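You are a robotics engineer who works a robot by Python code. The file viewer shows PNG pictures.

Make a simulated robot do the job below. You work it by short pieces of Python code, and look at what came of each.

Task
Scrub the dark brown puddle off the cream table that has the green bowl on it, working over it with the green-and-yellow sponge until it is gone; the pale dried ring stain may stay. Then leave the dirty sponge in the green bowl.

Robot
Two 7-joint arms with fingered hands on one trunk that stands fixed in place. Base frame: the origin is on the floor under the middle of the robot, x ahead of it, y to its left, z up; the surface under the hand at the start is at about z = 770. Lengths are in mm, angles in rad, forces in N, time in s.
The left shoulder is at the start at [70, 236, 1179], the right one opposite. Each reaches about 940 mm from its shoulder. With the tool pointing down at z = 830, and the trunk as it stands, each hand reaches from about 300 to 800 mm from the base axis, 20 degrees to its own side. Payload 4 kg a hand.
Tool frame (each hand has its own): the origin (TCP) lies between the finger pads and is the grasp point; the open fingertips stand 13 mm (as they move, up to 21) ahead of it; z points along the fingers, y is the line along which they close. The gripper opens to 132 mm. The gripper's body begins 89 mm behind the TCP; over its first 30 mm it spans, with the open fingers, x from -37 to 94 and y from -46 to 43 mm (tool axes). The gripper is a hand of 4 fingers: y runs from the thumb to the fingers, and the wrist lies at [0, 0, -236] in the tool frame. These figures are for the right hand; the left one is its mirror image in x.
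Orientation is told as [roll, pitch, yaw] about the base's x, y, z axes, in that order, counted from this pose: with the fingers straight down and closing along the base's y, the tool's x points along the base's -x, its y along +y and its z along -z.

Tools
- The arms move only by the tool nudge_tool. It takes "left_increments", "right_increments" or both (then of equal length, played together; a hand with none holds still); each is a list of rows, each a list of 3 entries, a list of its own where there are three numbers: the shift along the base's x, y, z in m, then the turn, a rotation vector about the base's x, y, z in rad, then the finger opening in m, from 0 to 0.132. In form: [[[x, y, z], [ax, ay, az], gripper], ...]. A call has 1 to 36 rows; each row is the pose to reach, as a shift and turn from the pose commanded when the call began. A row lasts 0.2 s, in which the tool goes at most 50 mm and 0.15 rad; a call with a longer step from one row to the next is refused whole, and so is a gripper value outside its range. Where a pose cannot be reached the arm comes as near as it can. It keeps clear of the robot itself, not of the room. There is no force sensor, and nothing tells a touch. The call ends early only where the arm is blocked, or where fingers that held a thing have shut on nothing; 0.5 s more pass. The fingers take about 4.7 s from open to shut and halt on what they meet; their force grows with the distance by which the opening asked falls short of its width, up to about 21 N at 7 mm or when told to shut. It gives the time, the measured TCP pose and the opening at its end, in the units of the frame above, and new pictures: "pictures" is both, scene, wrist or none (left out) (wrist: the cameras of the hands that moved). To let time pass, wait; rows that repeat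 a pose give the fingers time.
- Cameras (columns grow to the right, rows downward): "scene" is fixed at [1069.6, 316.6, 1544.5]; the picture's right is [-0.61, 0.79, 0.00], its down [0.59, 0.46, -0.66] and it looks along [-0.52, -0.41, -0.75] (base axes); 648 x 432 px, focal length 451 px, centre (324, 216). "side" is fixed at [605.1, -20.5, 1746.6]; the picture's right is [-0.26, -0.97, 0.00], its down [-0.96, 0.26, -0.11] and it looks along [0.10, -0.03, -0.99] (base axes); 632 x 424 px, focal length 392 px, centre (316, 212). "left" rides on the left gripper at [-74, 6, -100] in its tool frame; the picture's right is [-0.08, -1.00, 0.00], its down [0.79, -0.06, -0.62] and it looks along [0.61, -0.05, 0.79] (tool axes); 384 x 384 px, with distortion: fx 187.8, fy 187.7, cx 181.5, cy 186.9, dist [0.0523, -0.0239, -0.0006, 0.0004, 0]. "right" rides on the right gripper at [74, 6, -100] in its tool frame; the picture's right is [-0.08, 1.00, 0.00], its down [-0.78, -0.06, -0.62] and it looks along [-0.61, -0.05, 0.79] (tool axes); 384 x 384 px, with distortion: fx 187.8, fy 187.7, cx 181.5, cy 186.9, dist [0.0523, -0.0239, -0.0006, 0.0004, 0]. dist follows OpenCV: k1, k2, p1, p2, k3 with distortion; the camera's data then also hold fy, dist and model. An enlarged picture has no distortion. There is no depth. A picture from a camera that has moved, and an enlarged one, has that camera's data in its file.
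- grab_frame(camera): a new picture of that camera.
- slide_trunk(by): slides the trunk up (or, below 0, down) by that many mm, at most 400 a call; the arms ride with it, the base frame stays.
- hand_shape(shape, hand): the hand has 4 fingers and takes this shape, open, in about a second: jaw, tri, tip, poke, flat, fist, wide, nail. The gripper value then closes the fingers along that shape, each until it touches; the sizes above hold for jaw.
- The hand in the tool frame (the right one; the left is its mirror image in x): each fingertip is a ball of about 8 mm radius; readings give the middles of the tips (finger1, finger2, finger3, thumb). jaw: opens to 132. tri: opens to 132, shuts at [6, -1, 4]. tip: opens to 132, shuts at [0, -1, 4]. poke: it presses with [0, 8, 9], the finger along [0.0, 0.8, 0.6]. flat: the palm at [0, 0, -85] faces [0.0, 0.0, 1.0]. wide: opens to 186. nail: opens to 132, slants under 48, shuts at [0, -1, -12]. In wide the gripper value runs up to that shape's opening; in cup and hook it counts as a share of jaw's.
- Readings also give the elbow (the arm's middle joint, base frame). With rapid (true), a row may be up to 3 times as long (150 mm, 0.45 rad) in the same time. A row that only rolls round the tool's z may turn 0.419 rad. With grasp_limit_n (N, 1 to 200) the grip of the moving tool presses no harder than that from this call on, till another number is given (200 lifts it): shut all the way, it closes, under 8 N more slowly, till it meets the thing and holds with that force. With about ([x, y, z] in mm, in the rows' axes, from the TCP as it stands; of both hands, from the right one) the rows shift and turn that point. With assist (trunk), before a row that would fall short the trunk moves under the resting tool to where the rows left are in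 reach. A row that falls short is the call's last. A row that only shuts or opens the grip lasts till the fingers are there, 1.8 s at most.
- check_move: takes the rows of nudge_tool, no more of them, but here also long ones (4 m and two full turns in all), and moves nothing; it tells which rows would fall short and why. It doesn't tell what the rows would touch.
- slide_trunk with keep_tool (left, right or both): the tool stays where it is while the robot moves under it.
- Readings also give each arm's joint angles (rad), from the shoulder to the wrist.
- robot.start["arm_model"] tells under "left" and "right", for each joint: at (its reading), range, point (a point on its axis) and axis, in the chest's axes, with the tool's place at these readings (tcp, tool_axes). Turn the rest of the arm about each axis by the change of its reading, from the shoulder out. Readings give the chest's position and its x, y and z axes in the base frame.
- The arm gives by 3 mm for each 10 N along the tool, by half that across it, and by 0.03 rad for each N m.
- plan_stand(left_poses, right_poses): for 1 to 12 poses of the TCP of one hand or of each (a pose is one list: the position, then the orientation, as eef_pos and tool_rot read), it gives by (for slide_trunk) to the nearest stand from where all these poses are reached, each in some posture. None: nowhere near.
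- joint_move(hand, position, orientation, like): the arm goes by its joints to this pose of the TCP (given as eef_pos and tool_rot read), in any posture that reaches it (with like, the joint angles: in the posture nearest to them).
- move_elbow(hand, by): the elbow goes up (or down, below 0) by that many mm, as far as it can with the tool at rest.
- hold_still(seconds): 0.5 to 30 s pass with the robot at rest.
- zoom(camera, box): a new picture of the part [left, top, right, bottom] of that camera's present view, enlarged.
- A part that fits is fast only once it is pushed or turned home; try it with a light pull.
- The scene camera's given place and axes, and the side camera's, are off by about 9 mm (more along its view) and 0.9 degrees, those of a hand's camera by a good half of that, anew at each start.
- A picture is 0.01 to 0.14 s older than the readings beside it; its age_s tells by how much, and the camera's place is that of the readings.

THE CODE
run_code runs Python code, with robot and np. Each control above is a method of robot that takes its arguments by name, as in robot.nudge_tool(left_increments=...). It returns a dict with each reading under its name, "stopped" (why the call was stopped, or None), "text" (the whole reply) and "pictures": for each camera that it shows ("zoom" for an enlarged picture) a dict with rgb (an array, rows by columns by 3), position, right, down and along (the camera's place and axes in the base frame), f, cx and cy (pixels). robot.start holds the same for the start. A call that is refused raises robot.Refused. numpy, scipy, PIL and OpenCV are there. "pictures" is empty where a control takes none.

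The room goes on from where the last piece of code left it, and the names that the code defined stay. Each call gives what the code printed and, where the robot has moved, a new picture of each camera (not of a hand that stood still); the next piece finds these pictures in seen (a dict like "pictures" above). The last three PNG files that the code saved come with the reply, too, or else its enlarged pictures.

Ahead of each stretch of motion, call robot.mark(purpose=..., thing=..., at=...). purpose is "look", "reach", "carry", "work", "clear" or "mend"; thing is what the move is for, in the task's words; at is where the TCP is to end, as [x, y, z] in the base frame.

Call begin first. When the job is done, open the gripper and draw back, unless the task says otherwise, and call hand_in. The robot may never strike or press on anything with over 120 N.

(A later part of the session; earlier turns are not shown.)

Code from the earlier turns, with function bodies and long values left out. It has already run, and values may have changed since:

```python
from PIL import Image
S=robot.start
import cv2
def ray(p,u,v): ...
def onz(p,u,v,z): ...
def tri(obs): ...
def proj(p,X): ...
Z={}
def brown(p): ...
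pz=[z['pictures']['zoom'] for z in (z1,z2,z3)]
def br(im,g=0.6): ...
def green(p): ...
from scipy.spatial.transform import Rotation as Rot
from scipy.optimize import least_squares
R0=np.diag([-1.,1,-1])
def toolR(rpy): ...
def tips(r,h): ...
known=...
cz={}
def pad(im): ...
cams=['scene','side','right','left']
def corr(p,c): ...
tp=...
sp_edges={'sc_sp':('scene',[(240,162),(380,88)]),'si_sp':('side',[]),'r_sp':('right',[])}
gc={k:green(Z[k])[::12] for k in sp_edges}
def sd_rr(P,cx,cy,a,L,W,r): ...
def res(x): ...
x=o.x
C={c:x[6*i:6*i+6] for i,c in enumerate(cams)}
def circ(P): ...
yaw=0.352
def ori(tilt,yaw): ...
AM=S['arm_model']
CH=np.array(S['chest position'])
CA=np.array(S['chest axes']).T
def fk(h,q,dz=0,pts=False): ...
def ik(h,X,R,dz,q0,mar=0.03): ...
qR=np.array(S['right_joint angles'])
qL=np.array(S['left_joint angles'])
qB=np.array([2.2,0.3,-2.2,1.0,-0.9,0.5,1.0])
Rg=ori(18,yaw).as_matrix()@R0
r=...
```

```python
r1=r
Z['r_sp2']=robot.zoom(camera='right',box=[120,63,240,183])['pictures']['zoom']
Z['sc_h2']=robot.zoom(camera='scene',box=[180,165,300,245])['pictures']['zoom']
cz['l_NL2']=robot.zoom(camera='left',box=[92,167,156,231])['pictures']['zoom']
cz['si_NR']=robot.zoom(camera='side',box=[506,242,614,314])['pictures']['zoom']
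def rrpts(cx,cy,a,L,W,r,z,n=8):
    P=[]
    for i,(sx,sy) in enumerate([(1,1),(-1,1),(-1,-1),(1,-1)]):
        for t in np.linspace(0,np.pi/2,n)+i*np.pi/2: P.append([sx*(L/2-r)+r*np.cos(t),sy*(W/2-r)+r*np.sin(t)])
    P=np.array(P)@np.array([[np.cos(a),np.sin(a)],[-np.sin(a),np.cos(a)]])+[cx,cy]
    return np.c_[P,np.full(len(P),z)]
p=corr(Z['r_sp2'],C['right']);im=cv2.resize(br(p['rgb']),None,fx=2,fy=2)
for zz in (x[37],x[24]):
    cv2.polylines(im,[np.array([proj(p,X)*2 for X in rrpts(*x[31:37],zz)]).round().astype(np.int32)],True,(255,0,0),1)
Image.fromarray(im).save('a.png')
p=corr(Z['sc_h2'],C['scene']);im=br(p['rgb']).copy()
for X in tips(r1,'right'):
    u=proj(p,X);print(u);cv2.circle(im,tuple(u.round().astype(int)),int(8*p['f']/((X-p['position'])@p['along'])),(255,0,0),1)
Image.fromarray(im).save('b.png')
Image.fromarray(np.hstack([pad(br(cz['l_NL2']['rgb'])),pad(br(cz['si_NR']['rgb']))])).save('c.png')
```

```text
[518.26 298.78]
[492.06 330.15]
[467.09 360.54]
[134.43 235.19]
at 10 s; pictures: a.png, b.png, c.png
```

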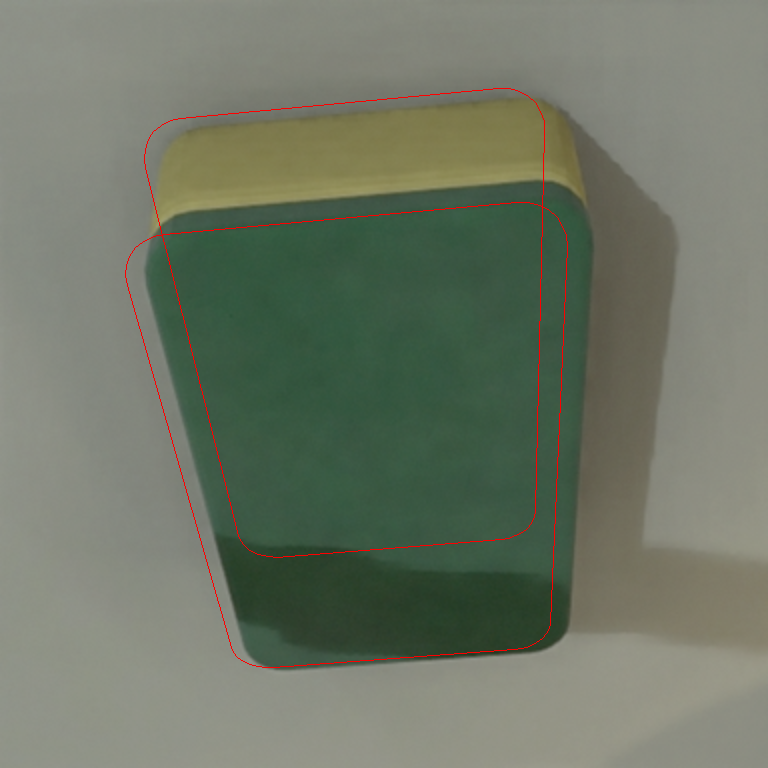

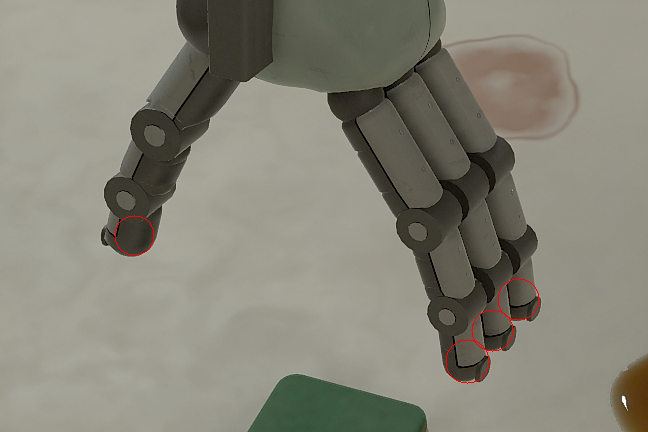

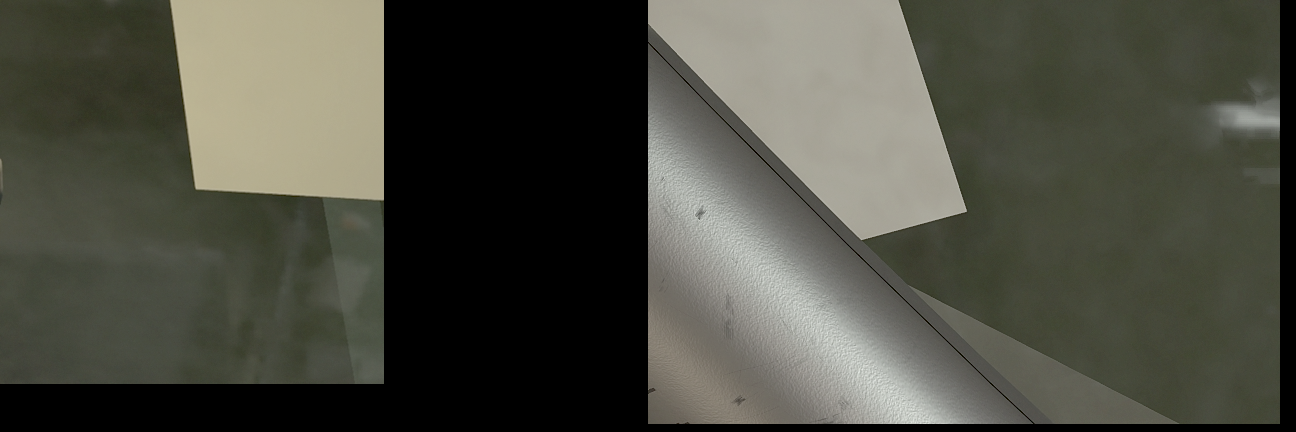

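```python
T2=tips(r1,'right')
known+= [('scene',Z['sc_h2'],(131,236),T2[3]),('scene',Z['sc_h2'],(465,362),T2[2])]
tp[2].append(('left',cz['l_NL2'],195.5,189));tp[1].append(('side',cz['si_NR'],319,211.5))
sp_edges['r_sp2']=('right',[])
def green2(p):
    im=cv2.GaussianBlur(p['rgb'],(3,3),0).astype(float);r,g,b=im[...,0],im[...,1],im[...,2]
    m=((g>1.25*r)).astype(np.uint8)
    cs,_=cv2.findContours(m,cv2.RETR_EXTERNAL,cv2.CHAIN_APPROX_NONE)
    return max(cs,key=cv2.contourArea)[:,0,:]
gc['r_sp2']=green2(Z['r_sp2'])[::12]
o=least_squares(res,x);x=o.x
cov=np.linalg.inv(o.jac.T@o.jac)
with np.printoptions(precision=3): print(x[:24].reshape(4,6),x[24:],np.sqrt(np.diag(cov))[24:],o.cost)
C={c:x[6*i:6*i+6] for i,c in enumerate(cams)}
for zz in (810,815,820,825):
    print(zz,[circ(np.array([onz(corr(Z[k],C[c]),u,v,zz) for u,v in green(Z[k])])) for k,c in (('sc_b','scene'),('si_b','side'))])
p=corr(Z['r_sp2'],C['right'])
print([ (zz,sd_rr(onz(p,180,55.5,zz)[None],*x[31:37]).round(1)) for zz in (764,768,772,776)])
PUD=np.array([onz(corr(pz[1],C['side']),u,v,x[24]) for u,v in brown(pz[1])])
e1=np.array([np.cos(yaw),np.sin(yaw),0]);e2=np.array([-np.sin(yaw),np.cos(yaw),0])
pc=np.array([x[25],x[26],x[24]]);print(((PUD-pc)@e1).min(),((PUD-pc)@e1).max(),((PUD-pc)@e2).min(),((PUD-pc)@e2).max())
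```

```text
[[  3.535  -1.507 -10.436   0.013  -0.019  -0.009]
 [  6.068   3.888  15.203  -0.006  -0.015   0.   ]
 [  0.167   0.831  -4.95    0.007   0.009   0.006]
 [ -3.934   1.495   8.13   -0.002   0.002   0.001]] [ 770.274  598.514 -100.809  396.135 -563.143  396.303  233.99   742.847
 -188.619    0.354   93.836   63.223    7.361  801.458    4.679] [1.808 1.252 1.186 1.92  2.378 1.59  1.302 1.    1.136 0.004 0.471 0.285
 0.636 1.445 0.621] 34.96219793597832
810 [(array([868.41, 106.42]), np.float64(71.70025317230555)), (array([872.44, 108.89]), np.float64(71.51500665673841))]
815 [(array([869.78, 107.87]), np.float64(71.21795326779804)), (array([870.97, 108.16]), np.float64(71.1267876253777))]
820 [(array([871.15, 109.33]), np.float64(70.73565336328822)), (array([869.49, 107.43]), np.float64(70.73856859400026))]
825 [(array([872.52, 110.79]), np.float64(70.25335345878082)), (array([868.02, 106.7 ]), np.float64(70.3503495626252))]
[(764, array([-4.2])), (768, array([-2.2])), (772, array([-0.2])), (776, array([1.7]))]
-33.33905088149984 32.35075909416395 -44.59746986555779 42.101511572773234
at 10 s; pictures: none, as the robot has not moved
```

```python
cmdP=np.array([711.6,-202.6,883.8]);cmdR=Rot.from_euler('xyz',[0.003,-0.315,0.351])
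def rows_for(path):
    return [[list((np.array(P)-cmdP)/1000),list((R*cmdR.inv()).as_rotvec()),float(g)/1000] for P,R,g in path]
def show(r):
    print({k:r[k] for k in ('stopped','clock','right_eef_pos','right_tool_rot','right_width','right_fingertips','right_joint angles','chest position')})
def go(path,**kw):
    global cmdP,cmdR
    r=robot.nudge_tool(right_increments=rows_for(path),**kw)
    cmdP=np.array(path[-1][0],float);cmdR=path[-1][1];show(r);return r
def seg(P0,Ra,g0,P1,Rb,g1,n,ease=True):
    out=[];dv=(Rb*Ra.inv()).as_rotvec()
    for i in range(1,n+1):
        t=i/n;s=t*t*(3-2*t) if ease else t
        out.append((np.array(P0)+(np.array(P1)-P0)*s,Rot.from_rotvec(dv*s)*Ra,g0+(g1-g0)*t))
    return out
yaw=0.354
e1=np.array([np.cos(yaw),np.sin(yaw),0]);e2=np.array([-np.sin(yaw),np.cos(yaw),0])
RG=ori(15,yaw);tz=(RG.as_matrix()@R0)[:,2]
SP=np.array([742.8,-188.3,790])
PG=SP-4*e1-13*tz+0.5*e2
print(PG)
robot.mark(purpose='reach',thing='green-and-yellow sponge',at=list(PG))
r=go(seg(cmdP,cmdR,132,PG,RG,84,8))
Z['g1']=robot.zoom(camera='scene',box=[183,222,291,294])['pictures']['zoom']
Image.fromarray(br(Z['g1']['rgb'])).save('a.png')
print(tips(r,'right'))
```

```text
[ 735.72 -190.38  802.56]
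{'stopped': None, 'clock': 12.2, 'right_eef_pos': [737.3, -191.2, 799.9], 'right_tool_rot': [-0.001, -0.261, 0.357], 'right_width': 89.4, 'right_fingertips': [[22.6, 51.4, 5.5], [-0.1, 50.4, 4.7], [-23.2, 51.4, 5.4], [0.1, -54.0, 4.2]], 'right_joint angles': [2.035, 0.316, -2.21, 1.077, -1.077, 0.506, 0.48], 'chest position': [3.5, 0.0, 988.8]}
[[ 700.22 -150.18  788.7 ]
 [ 720.93 -143.52  795.34]
 [ 741.66 -134.72  800.62]
 [ 757.08 -241.46  795.87]]
at 12 s; pictures: scene, right, side, a.png
```

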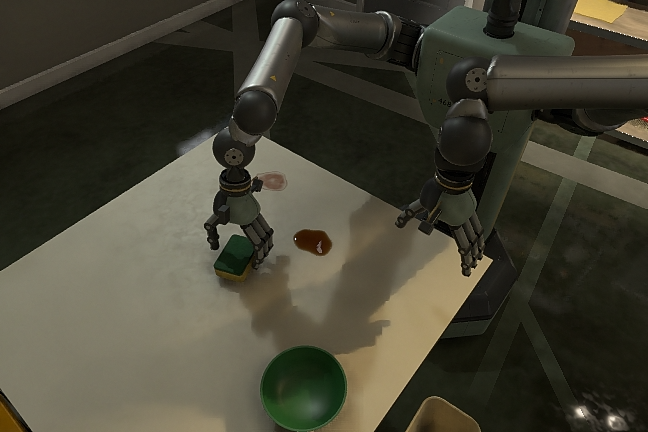

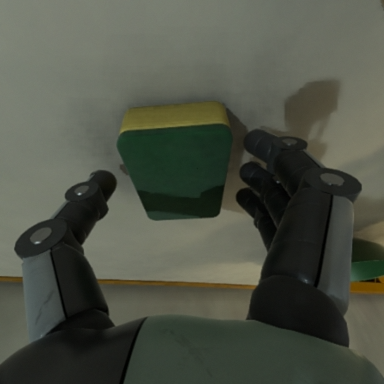

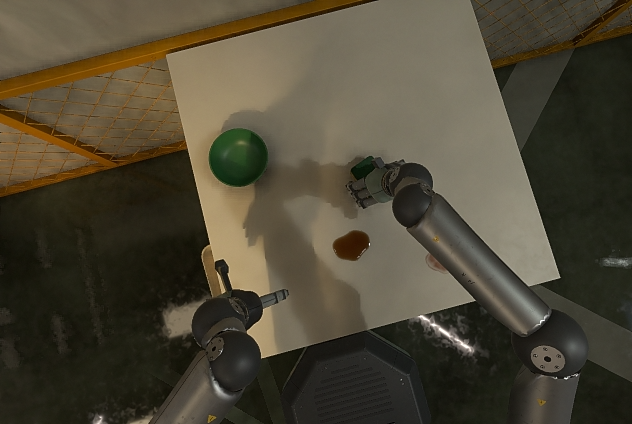

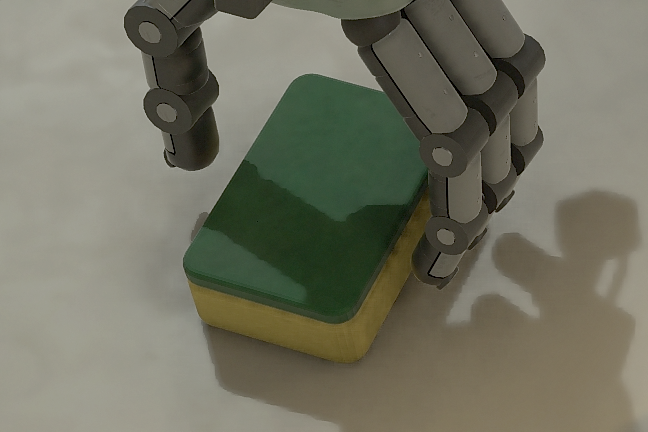

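```python
rr=robot.zoom(camera='right',box=[100,85,250,235]);Z['r_sp3']=rr['pictures']['zoom']
print(rr['text'][:900])
sp_edges['r_sp3']=('right',[]);gc['r_sp3']=green2(Z['r_sp3'])[::12]
o=least_squares(res,x,loss='soft_l1');print(o.x[24:],o.cost)
cmdP=np.array([737.3,-191.2,800.0])
PG=cmdP+2.2*e2+[0,0,-6]
r=go([(cmdP*.5+PG*.5,RG,78),(PG,RG,72),(PG,RG,0),(PG,RG,0)])
Z['g2']=robot.zoom(camera='scene',box=[183,222,291,294])['pictures']['zoom']
Image.fromarray(br(Z['g2']['rgb'])).save('a.png')
Z['r_g']=robot.zoom(camera='right',box=[85,75,275,265])['pictures']['zoom']
Image.fromarray(br(Z['r_g']['rgb'])).resize((768,768)).save('b.png')
print(tips(r,'right'))
```

```text
2.58 times; it has an f, cx and cy of its own
[ 772.9   599.41  -98.87  396.47 -559.59  397.79  235.24  743.26 -187.22
    0.35   93.68   63.16    7.39  803.82    4.79] 35.36507996537809
{'stopped': None, 'clock': 17.6, 'right_eef_pos': [734.7, -186.0, 798.2], 'right_tool_rot': [-0.004, -0.261, 0.353], 'right_width': 22.4, 'right_fingertips': [[22.9, -1.8, 3.9], [0.0, -1.8, 4.0], [-22.9, -3.9, 2.6], [-0.3, -39.4, 2.9]], 'right_joint angles': [2.032, 0.316, -2.203, 1.091, -1.075, 0.49, 0.492], 'chest position': [3.2, 0.2, 988.8]}
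[[ 715.51 -195.01  788.53]
 [ 736.29 -187.35  794.34]
 [ 757.44 -181.79  801.61]
 [ 749.26 -222.64  795.63]]
at 18 s; pictures: scene, right, side, a.png, b.png
```

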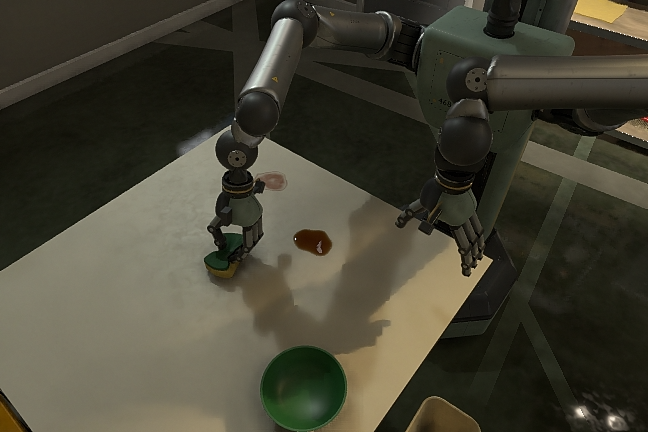

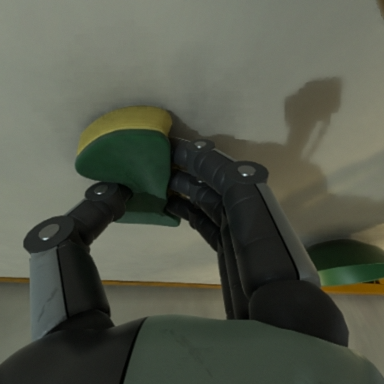

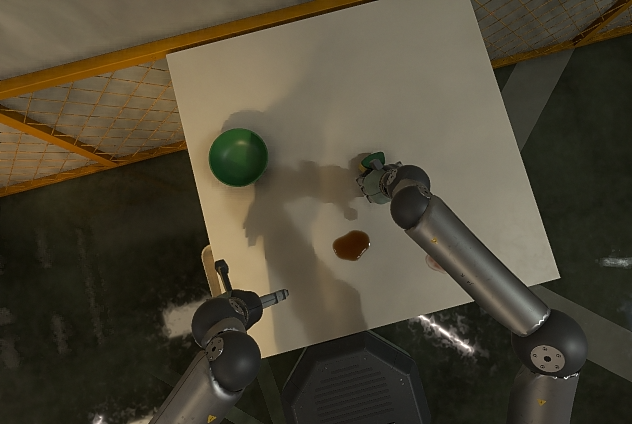

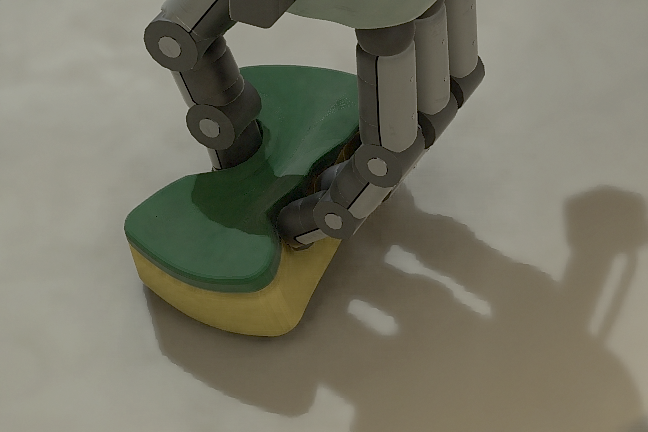

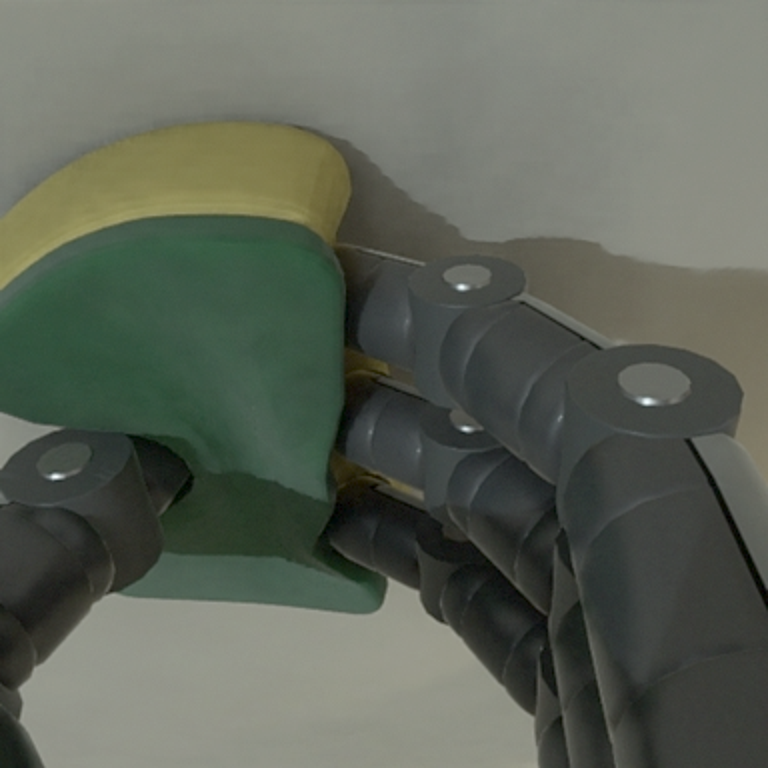

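```python
cmdP=np.array([735.0,-187.8,797.0])
pc=np.array([599,-100,0.])
PS=pc-65*e2-7*e1+10*e2+[0,0,806]
robot.mark(purpose='carry',thing='green-and-yellow sponge',at=list(PS))
path=[];n=10
for i in range(1,n+1):
    t=i/n;u=np.clip((t-0.12)/0.88,0,1);s=u*u*(3-2*u)
    P=cmdP+(PS-cmdP)*s;P[2]=cmdP[2]+(PS[2]-cmdP[2])*t+22*np.sin(np.pi*t)
    path.append((P,RG,40))
r=go(path)
def look(r,box=None,name='a.png'):
    u=proj(corr(S['pictures']['scene'],C['scene']),np.array(r['right_eef_pos'])-[0,0,15])
    if box is None:
        u=np.clip(u,[66,44],[648-66,432-44]);box=[int(u[0]-66),int(u[1]-44),int(u[0]+66),int(u[1]+44)]
    a=robot.zoom(camera='scene',box=box)['pictures']['zoom']
    b=robot.zoom(camera='right',box=[60,40,300,280])['pictures']['zoom']
    Image.fromarray(br(a['rgb'])).resize((972,648)).save('a.png');Image.fromarray(br(b['rgb'])).resize((768,768)).save('b.png')
    return a,b
a,b=look(r);print(tips(r,'right'))
```

```text
{'stopped': None, 'clock': 20.2, 'right_eef_pos': [610.4, -153.9, 806.3], 'right_tool_rot': [-0.001, -0.261, 0.354], 'right_width': 38.5, 'right_fingertips': [[23.5, 28.4, 6.9], [-0.3, 26.8, 6.3], [-23.4, 25.3, 5.9], [-0.1, -31.5, 4.1]], 'right_joint angles': [2.154, 0.541, -2.056, 1.716, -1.143, 0.272, 0.824], 'chest position': [3.1, 0.0, 989.1]}
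[[ 580.94 -134.52  793.54]
 [ 602.92 -128.1   800.26]
 [ 624.27 -121.81  806.61]
 [ 622.4  -183.05  802.4 ]]
at 20 s; pictures: scene, right, side, a.png, b.png
```

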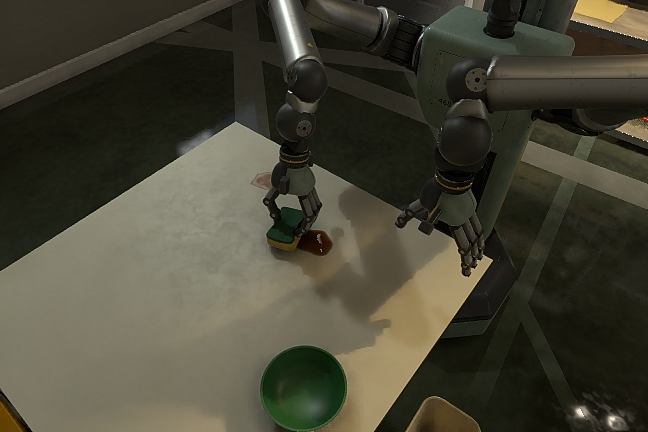

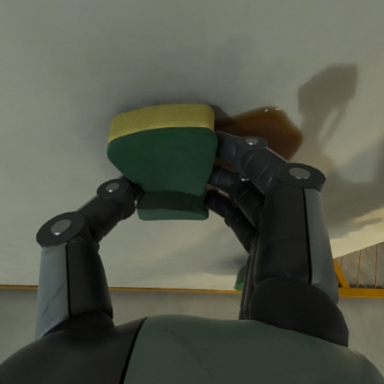

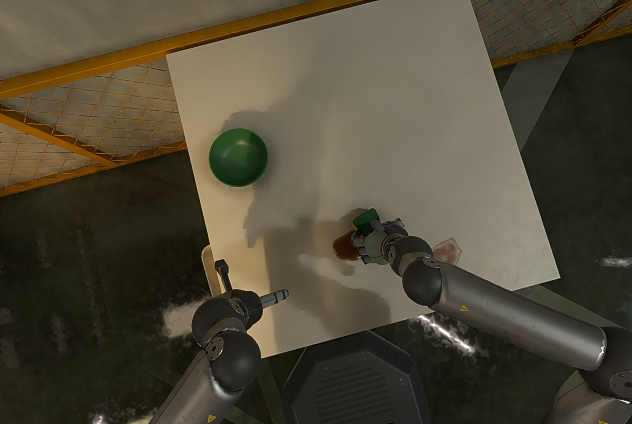

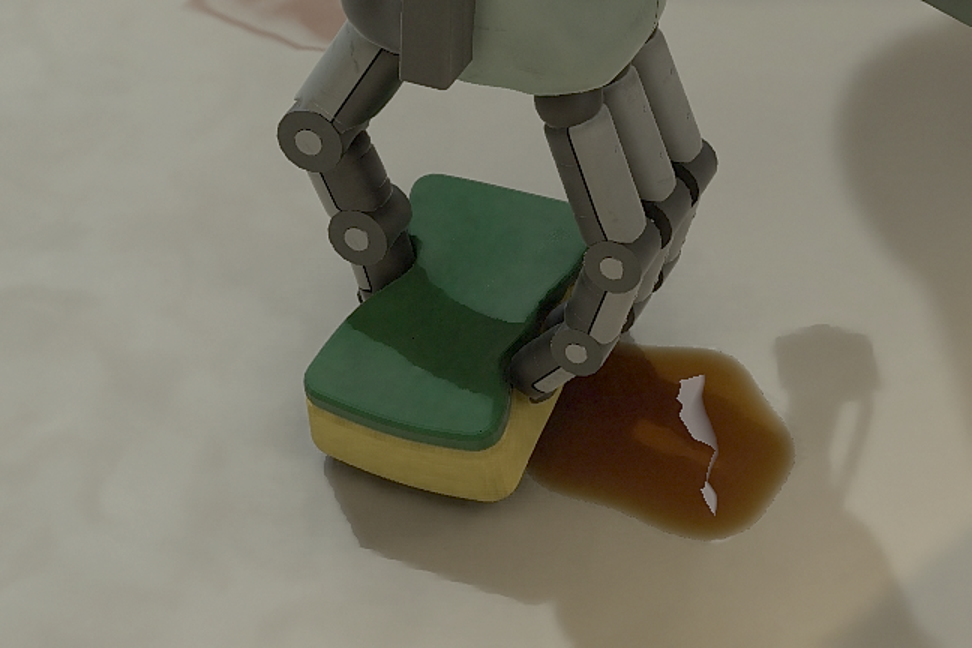

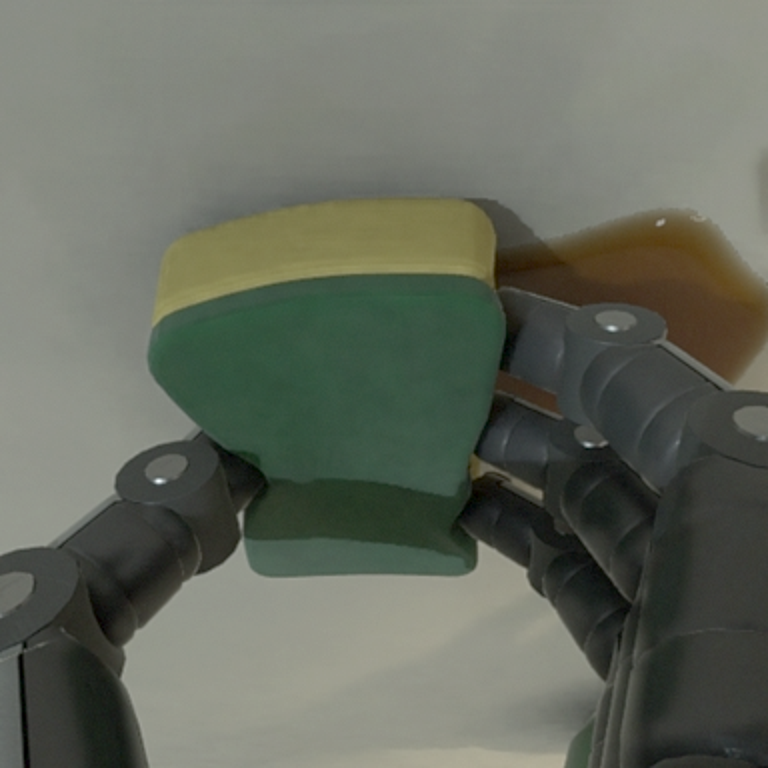

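```python
def W(a,b,z): return pc+(a-6)*e1+(b+6)*e2+[0,0,z]   # TCP for sponge centre at (a,b) from the puddle centre
ZW=795.5
def stroke(P0,P1,n,R=None,g=40):
    return [(P0+(P1-P0)*(1-np.cos(np.pi*i/n))/2,R or RG,g) for i in range(1,n+1)]
pts=[cmdP,W(0,-58,ZW),W(0,48,ZW),W(0,-48,ZW),W(0,48,ZW),W(0,-62,ZW)]
robot.mark(purpose='work',thing='dark brown puddle',at=list(pts[-1]))
path=stroke(pts[0],pts[1],3)
for i in range(1,5): path+=stroke(pts[i],pts[i+1],7)
r=go(path)
a,b=look(r,box=[245,195,377,283]);print(tips(r,'right'))
```

```text
{'stopped': None, 'clock': 26.8, 'right_eef_pos': [612.8, -155.7, 794.8], 'right_tool_rot': [0.001, -0.261, 0.354], 'right_width': 39.9, 'right_fingertips': [[23.2, 29.8, 6.0], [0.3, 28.9, 5.6], [-23.2, 26.1, 6.2], [0.2, -32.5, 4.7]], 'right_joint angles': [2.14, 0.543, -2.075, 1.714, -1.117, 0.26, 0.819], 'chest position': [3.4, 0.5, 990.3]}
[[ 582.89 -134.98  783.05]
 [ 603.86 -128.19  789.34]
 [ 626.27 -122.89  794.82]
 [ 625.03 -185.82  790.18]]
at 27 s; pictures: scene, right, side, a.png, b.png
```

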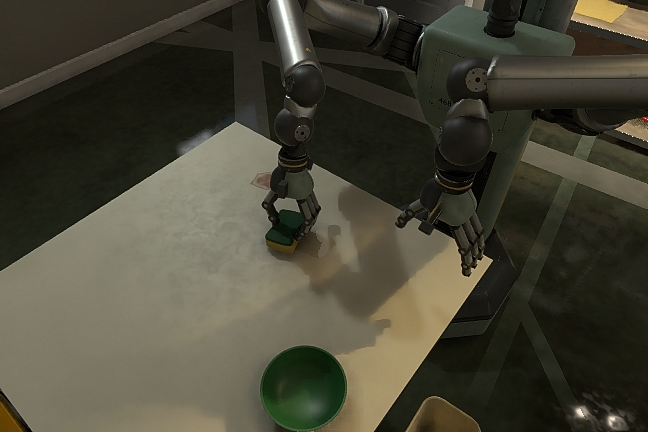

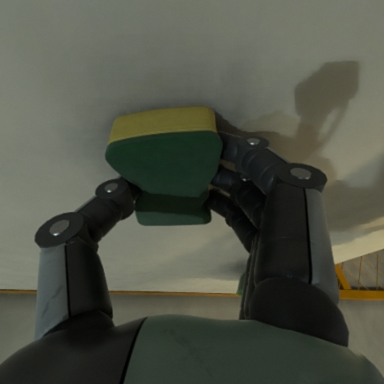

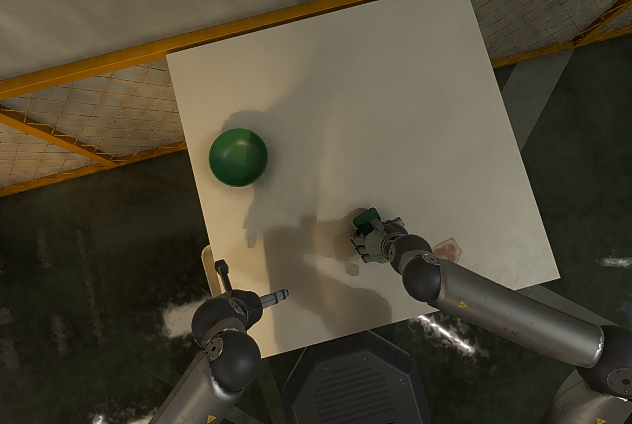

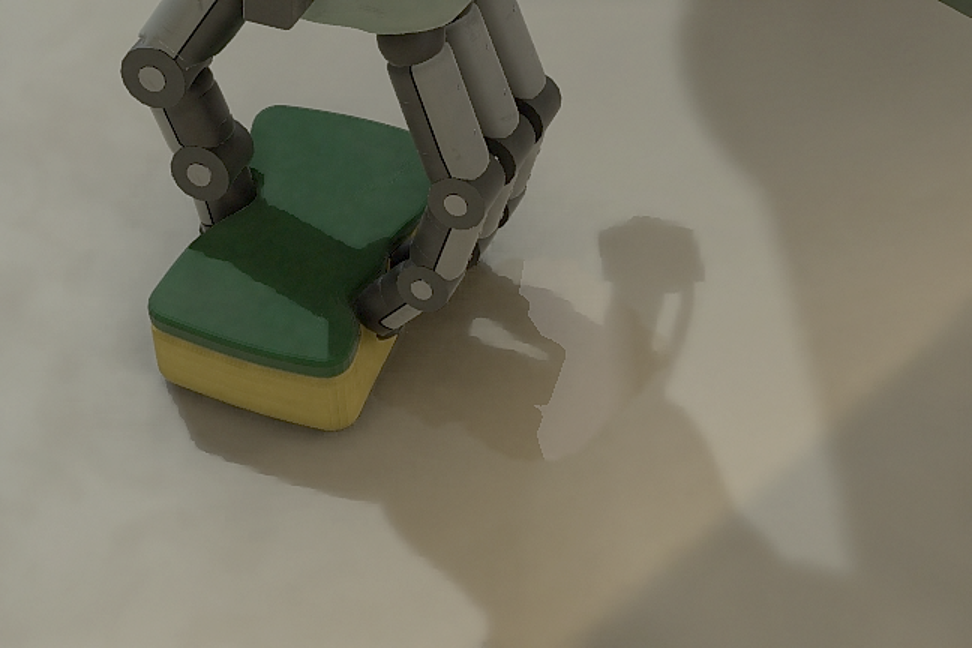

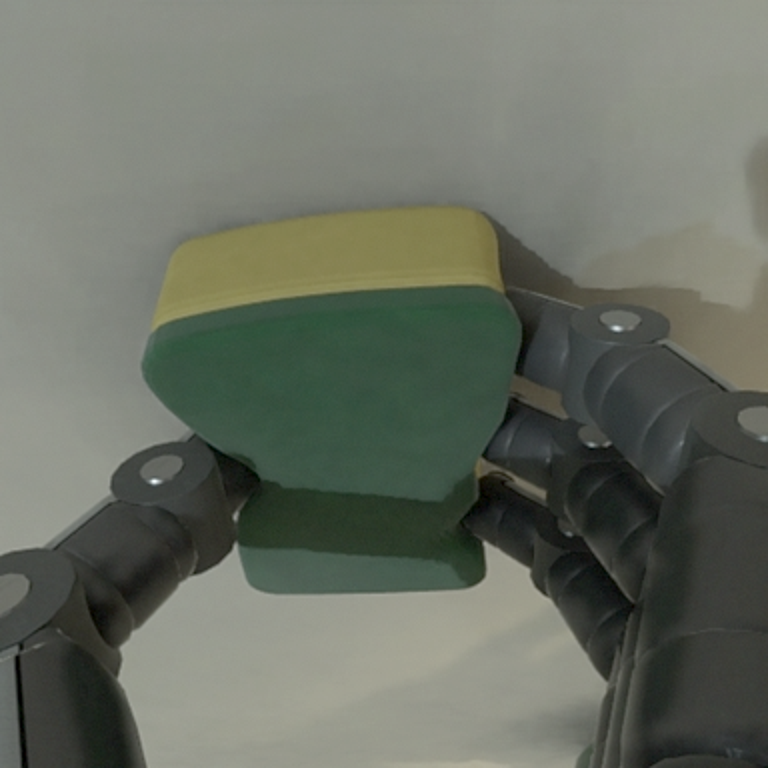

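```python
a1=a
ZW=794.5
pts=[cmdP,W(-3,50,ZW),W(3,-50,ZW),W(3,50,ZW),W(0,-75,ZW)]
robot.mark(purpose='work',thing='dark brown puddle',at=list(pts[-1]))
path=[]
for i in range(4): path+=stroke(pts[i],pts[i+1],8)
r=go(path)
a,b=look(r,box=[245,195,377,283]);print(tips(r,'right'))
c=robot.zoom(camera='side',box=[298,210,404,281])['pictures']['zoom']
Image.fromarray(br(c['rgb'])).save('c.png')
```

```text
{'stopped': None, 'clock': 33.5, 'right_eef_pos': [618.6, -168.1, 793.4], 'right_tool_rot': [0.001, -0.261, 0.354], 'right_width': 40.3, 'right_fingertips': [[23.2, 29.8, 6.0], [0.3, 28.9, 5.6], [-23.2, 26.1, 6.2], [0.2, -32.5, 4.7]], 'right_joint angles': [2.149, 0.555, -2.098, 1.696, -1.107, 0.271, 0.791], 'chest position': [3.8, -0.2, 989.3]}
[[ 588.69 -147.38  781.65]
 [ 609.66 -140.59  787.94]
 [ 632.07 -135.29  793.42]
 [ 630.83 -198.22  788.78]]
at 34 s; pictures: scene, right, side, a.png, b.png, c.png
```

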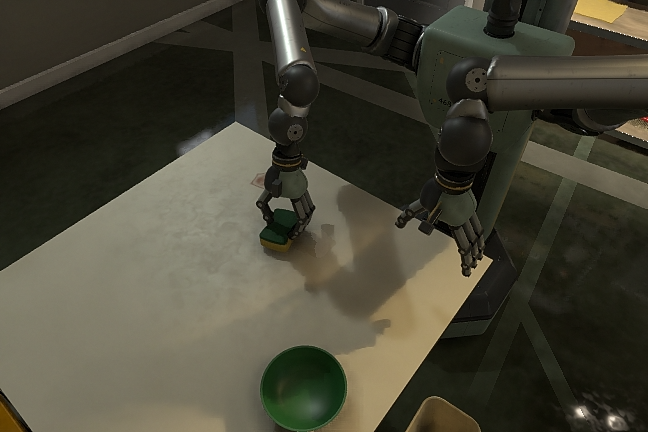

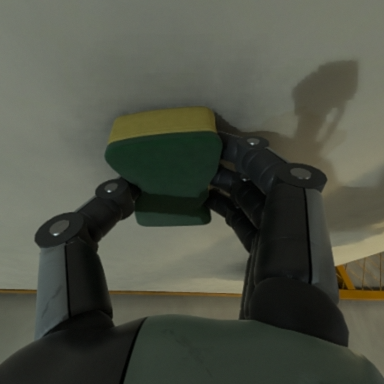

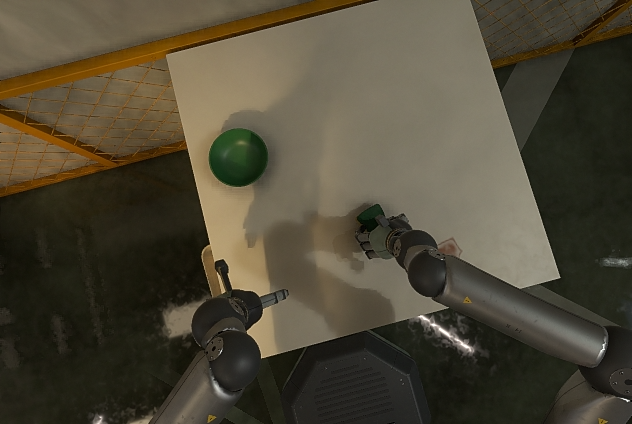

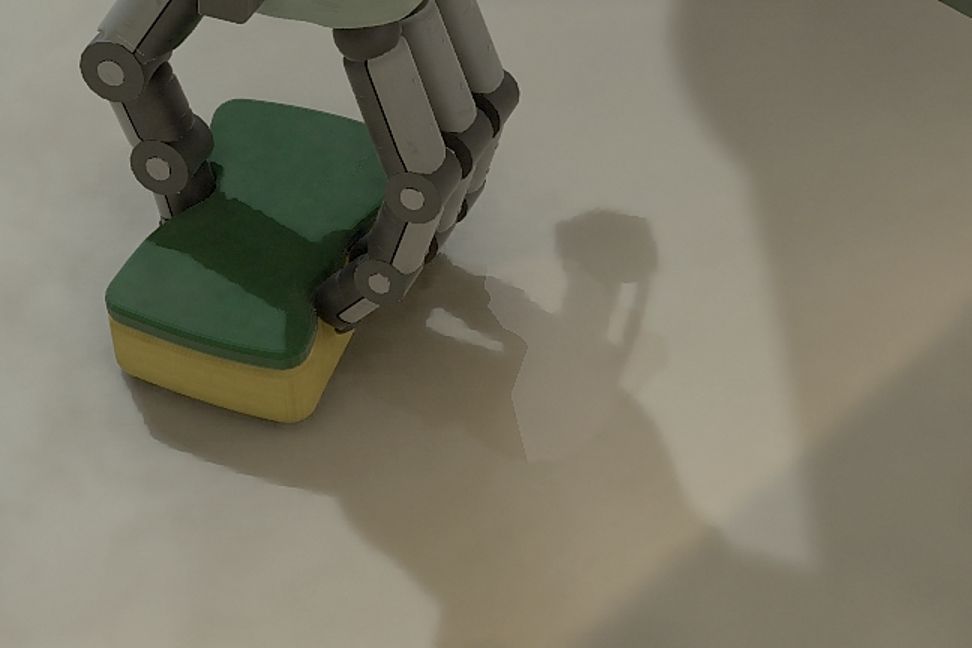

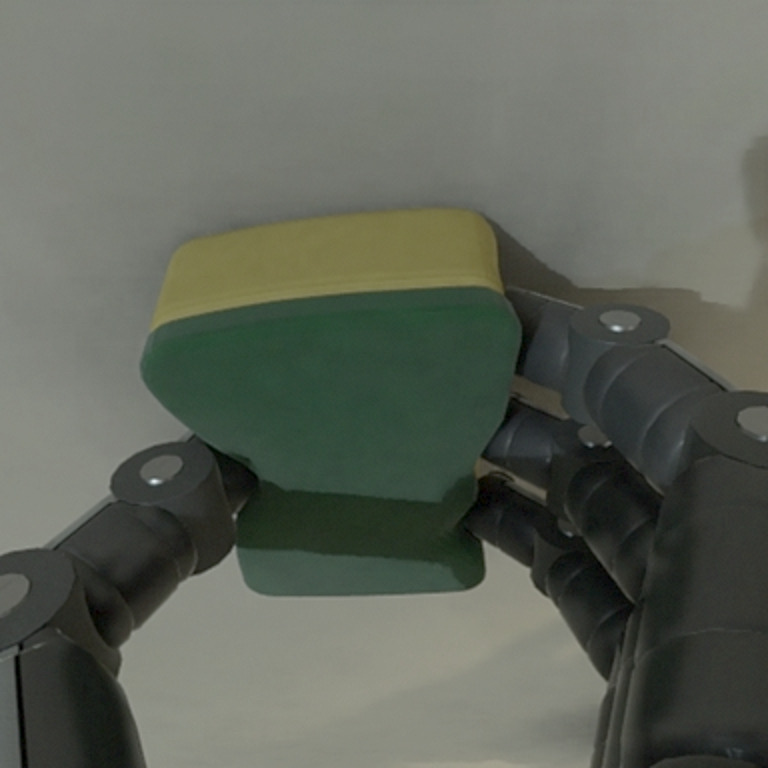

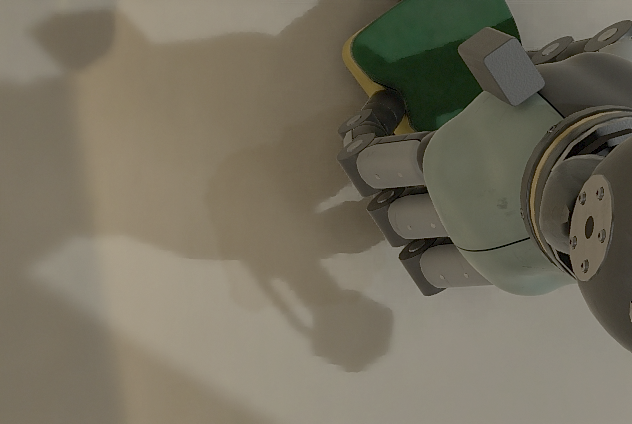

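```python
a2=a;c2=c
def rect(p,cam,half=110,s=3):
    p=corr(p,C[cam]);g=(np.arange(2*half*s)/s-half)
    B,A=np.meshgrid(-g,-g)
    X=pc+[0,0,771]+A[...,None]*e1+B[...,None]*e2
    d=X-p['position'];w=d@p['along']
    u=p['cx']+p['f']*(d@p['right'])/w;v=p['cy']+p['f']*(d@p['down'])/w
    return cv2.remap(p['rgb'],u.astype(np.float32),v.astype(np.float32),cv2.INTER_LINEAR).astype(np.float32)
def enh(im,lo=55,hi=130,outline=True,half=110,s=3):
    o=np.clip((cv2.GaussianBlur(im,(0,0),1.2)-np.array([lo,lo-7,lo-20]))/(hi-lo)*255,0,255).astype(np.uint8).copy()
    if outline:
        for X in PUD[::12]: cv2.circle(o,(int((half-(X-pc)@e2)*s),int((half-(X-pc)@e1)*s)),1,(0,0,255),-1)
    return o
Image.fromarray(np.hstack([enh(rect(a1,'scene')),enh(rect(a2,'scene'))])).save('a.png')
Image.fromarray(enh(rect(c2,'side'))).save('b.png')
```

```text
at 34 s; pictures: a.png, b.png
```

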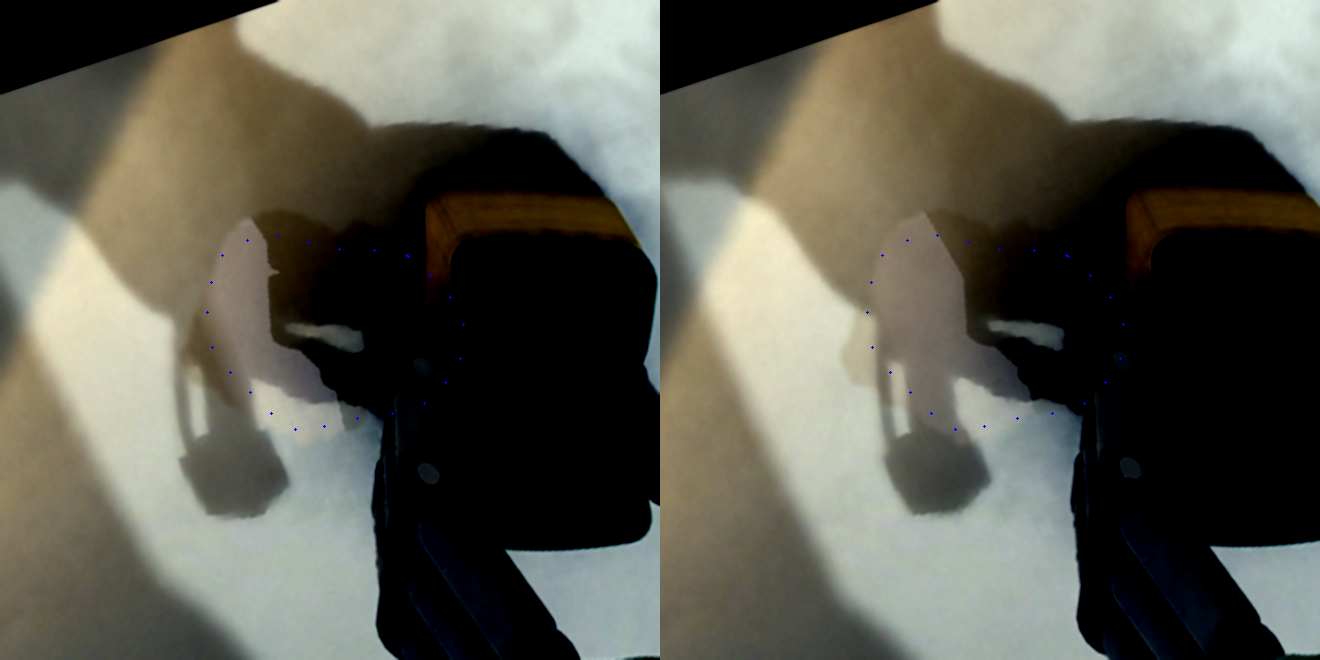

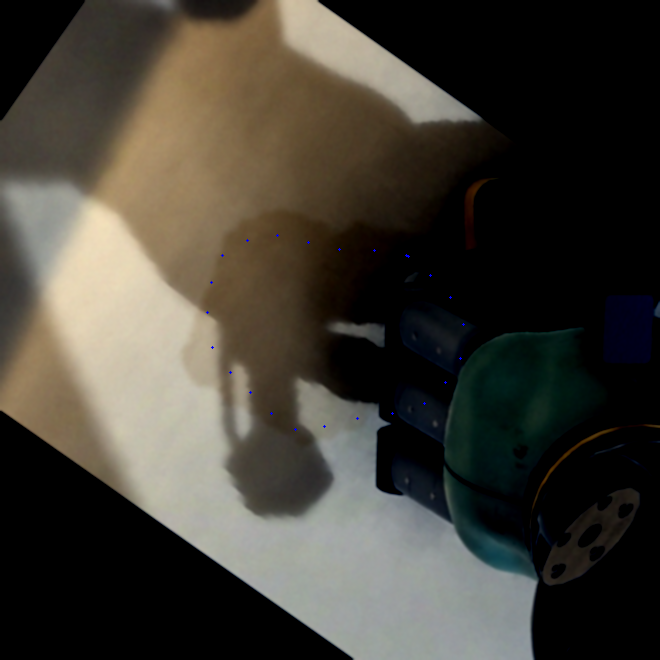

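```python
pts=[cmdP,W(8,62,ZW),W(8,-62,ZW),W(-8,62,ZW),W(-8,-62,ZW),W(4,62,ZW),W(0,-75,ZW)]
robot.mark(purpose='work',thing='dark brown puddle',at=list(pts[-1]))
path=[]
for i in range(6): path+=stroke(pts[i],pts[i+1],6)
r=go(path)
a3,b=look(r,box=[245,195,377,283]);print(tips(r,'right'))
c3=robot.zoom(camera='side',box=[298,210,404,281])['pictures']['zoom']
Image.fromarray(np.hstack([enh(rect(a3,'scene'),40,130),enh(rect(c3,'side'),40,130)])).save('c.png')
```

```text
{'stopped': None, 'clock': 41.1, 'right_eef_pos': [617.4, -166.9, 794.1], 'right_tool_rot': [0.0, -0.263, 0.353], 'right_width': 40.3, 'right_fingertips': [[23.2, 29.8, 6.0], [0.3, 28.9, 5.6], [-23.2, 26.1, 6.2], [0.2, -32.5, 4.7]], 'right_joint angles': [2.143, 0.557, -2.091, 1.7, -1.11, 0.267, 0.792], 'chest position': [3.3, -0.3, 989.9]}
[[ 587.54 -146.14  782.27]
 [ 608.5  -139.38  788.61]
 [ 630.91 -134.11  794.14]
 [ 629.6  -197.04  789.51]]
at 41 s; pictures: scene, side, a.png, b.png, c.png
```

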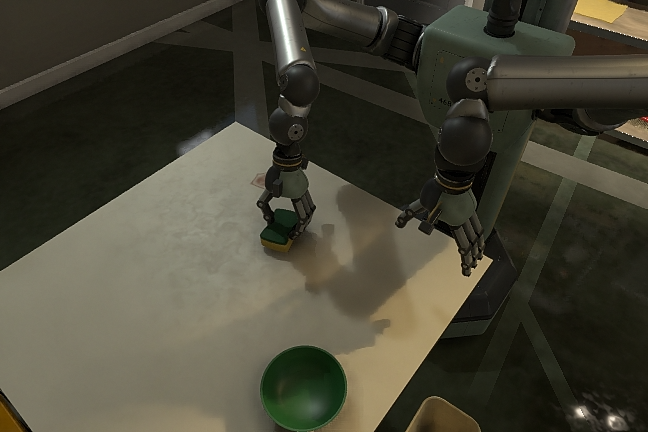

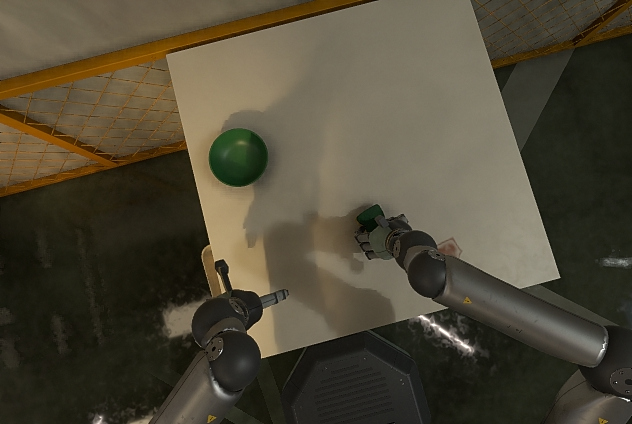

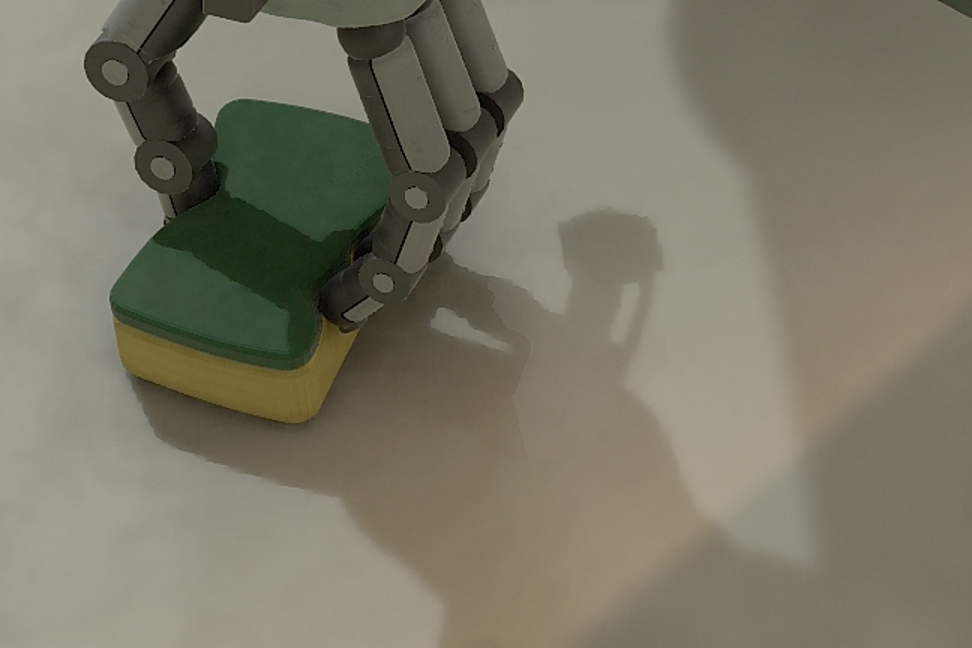

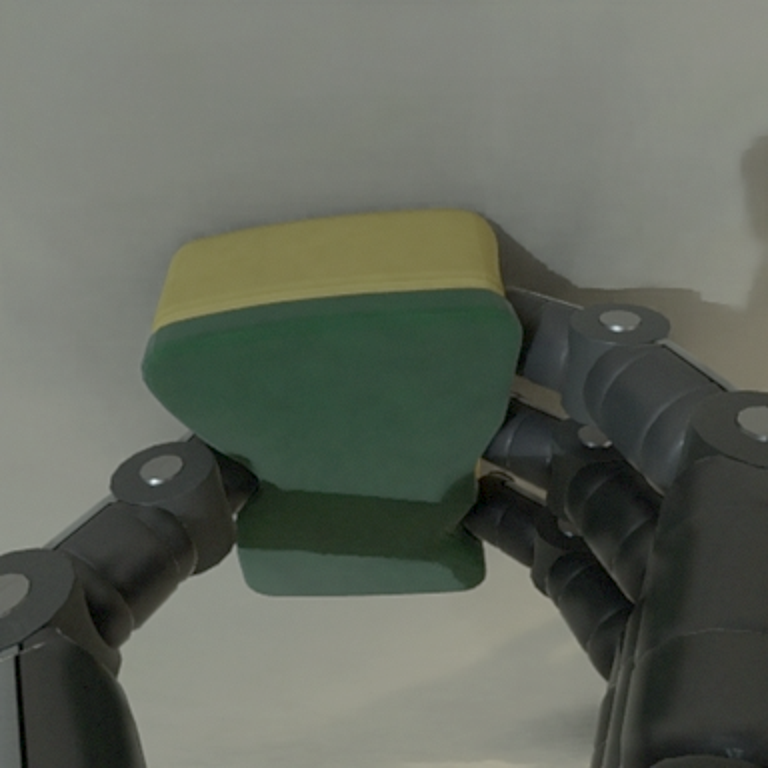

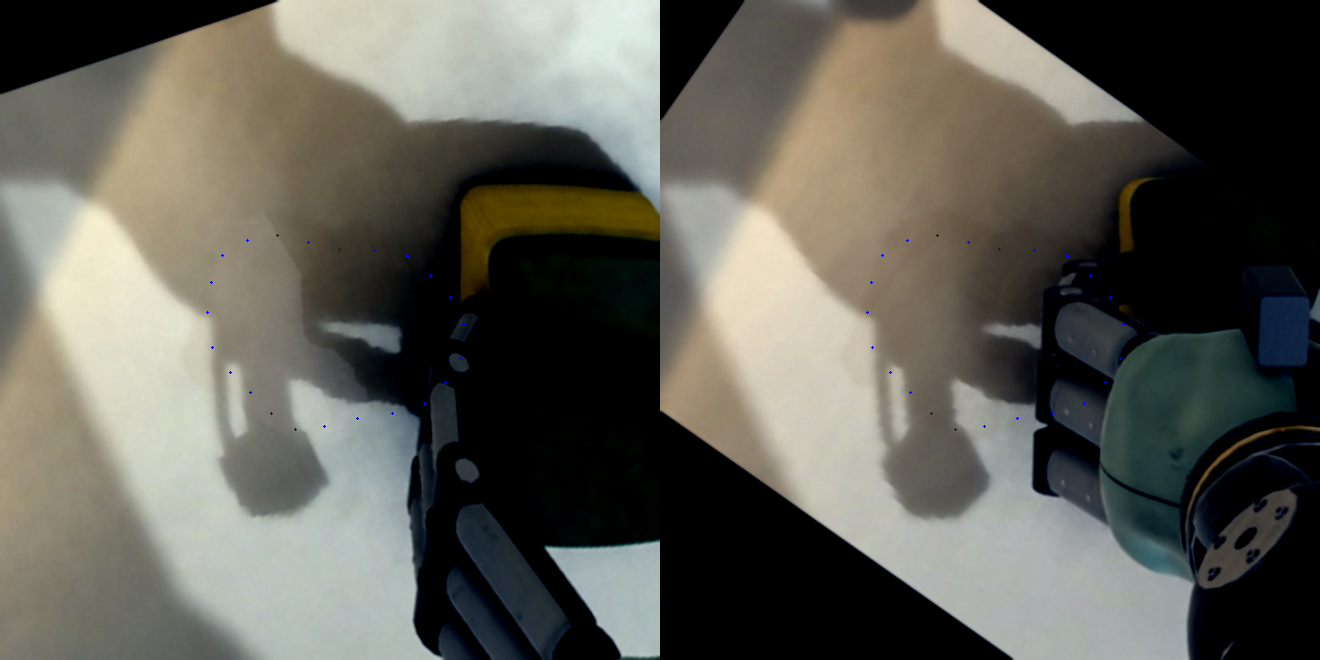

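```python
ZW=794.0
pts=[cmdP,W(16,60,ZW),W(16,-60,ZW),W(8,60,ZW),W(8,-60,ZW),W(0,60,ZW),W(0,-75,ZW)]
robot.mark(purpose='work',thing='dark brown puddle',at=list(pts[-1]))
path=[]
for i in range(6): path+=stroke(pts[i],pts[i+1],6)
r=go(path)
a4,b=look(r,box=[245,195,377,283]);print(tips(r,'right'))
c4=robot.zoom(camera='side',box=[298,210,404,281])['pictures']['zoom']
Image.fromarray(np.hstack([enh(rect(a4,'scene'),40,130,False),enh(rect(c4,'side'),40,130,False)])).save('c.png')
```

```text
{'stopped': None, 'clock': 48.7, 'right_eef_pos': [616.5, -164.8, 794.5], 'right_tool_rot': [0.002, -0.263, 0.353], 'right_width': 39.9, 'right_fingertips': [[23.2, 29.8, 6.0], [0.3, 28.9, 5.6], [-23.2, 26.1, 6.2], [-0.2, -32.0, 4.0]], 'right_joint angles': [2.136, 0.56, -2.077, 1.7, -1.121, 0.262, 0.791], 'chest position': [3.1, 0.4, 988.1]}
[[ 586.62 -144.04  782.73]
 [ 607.59 -137.27  789.07]
 [ 629.99 -132.    794.6 ]
 [ 628.73 -194.39  790.63]]
at 49 s; pictures: scene, side, a.png, b.png, c.png
```

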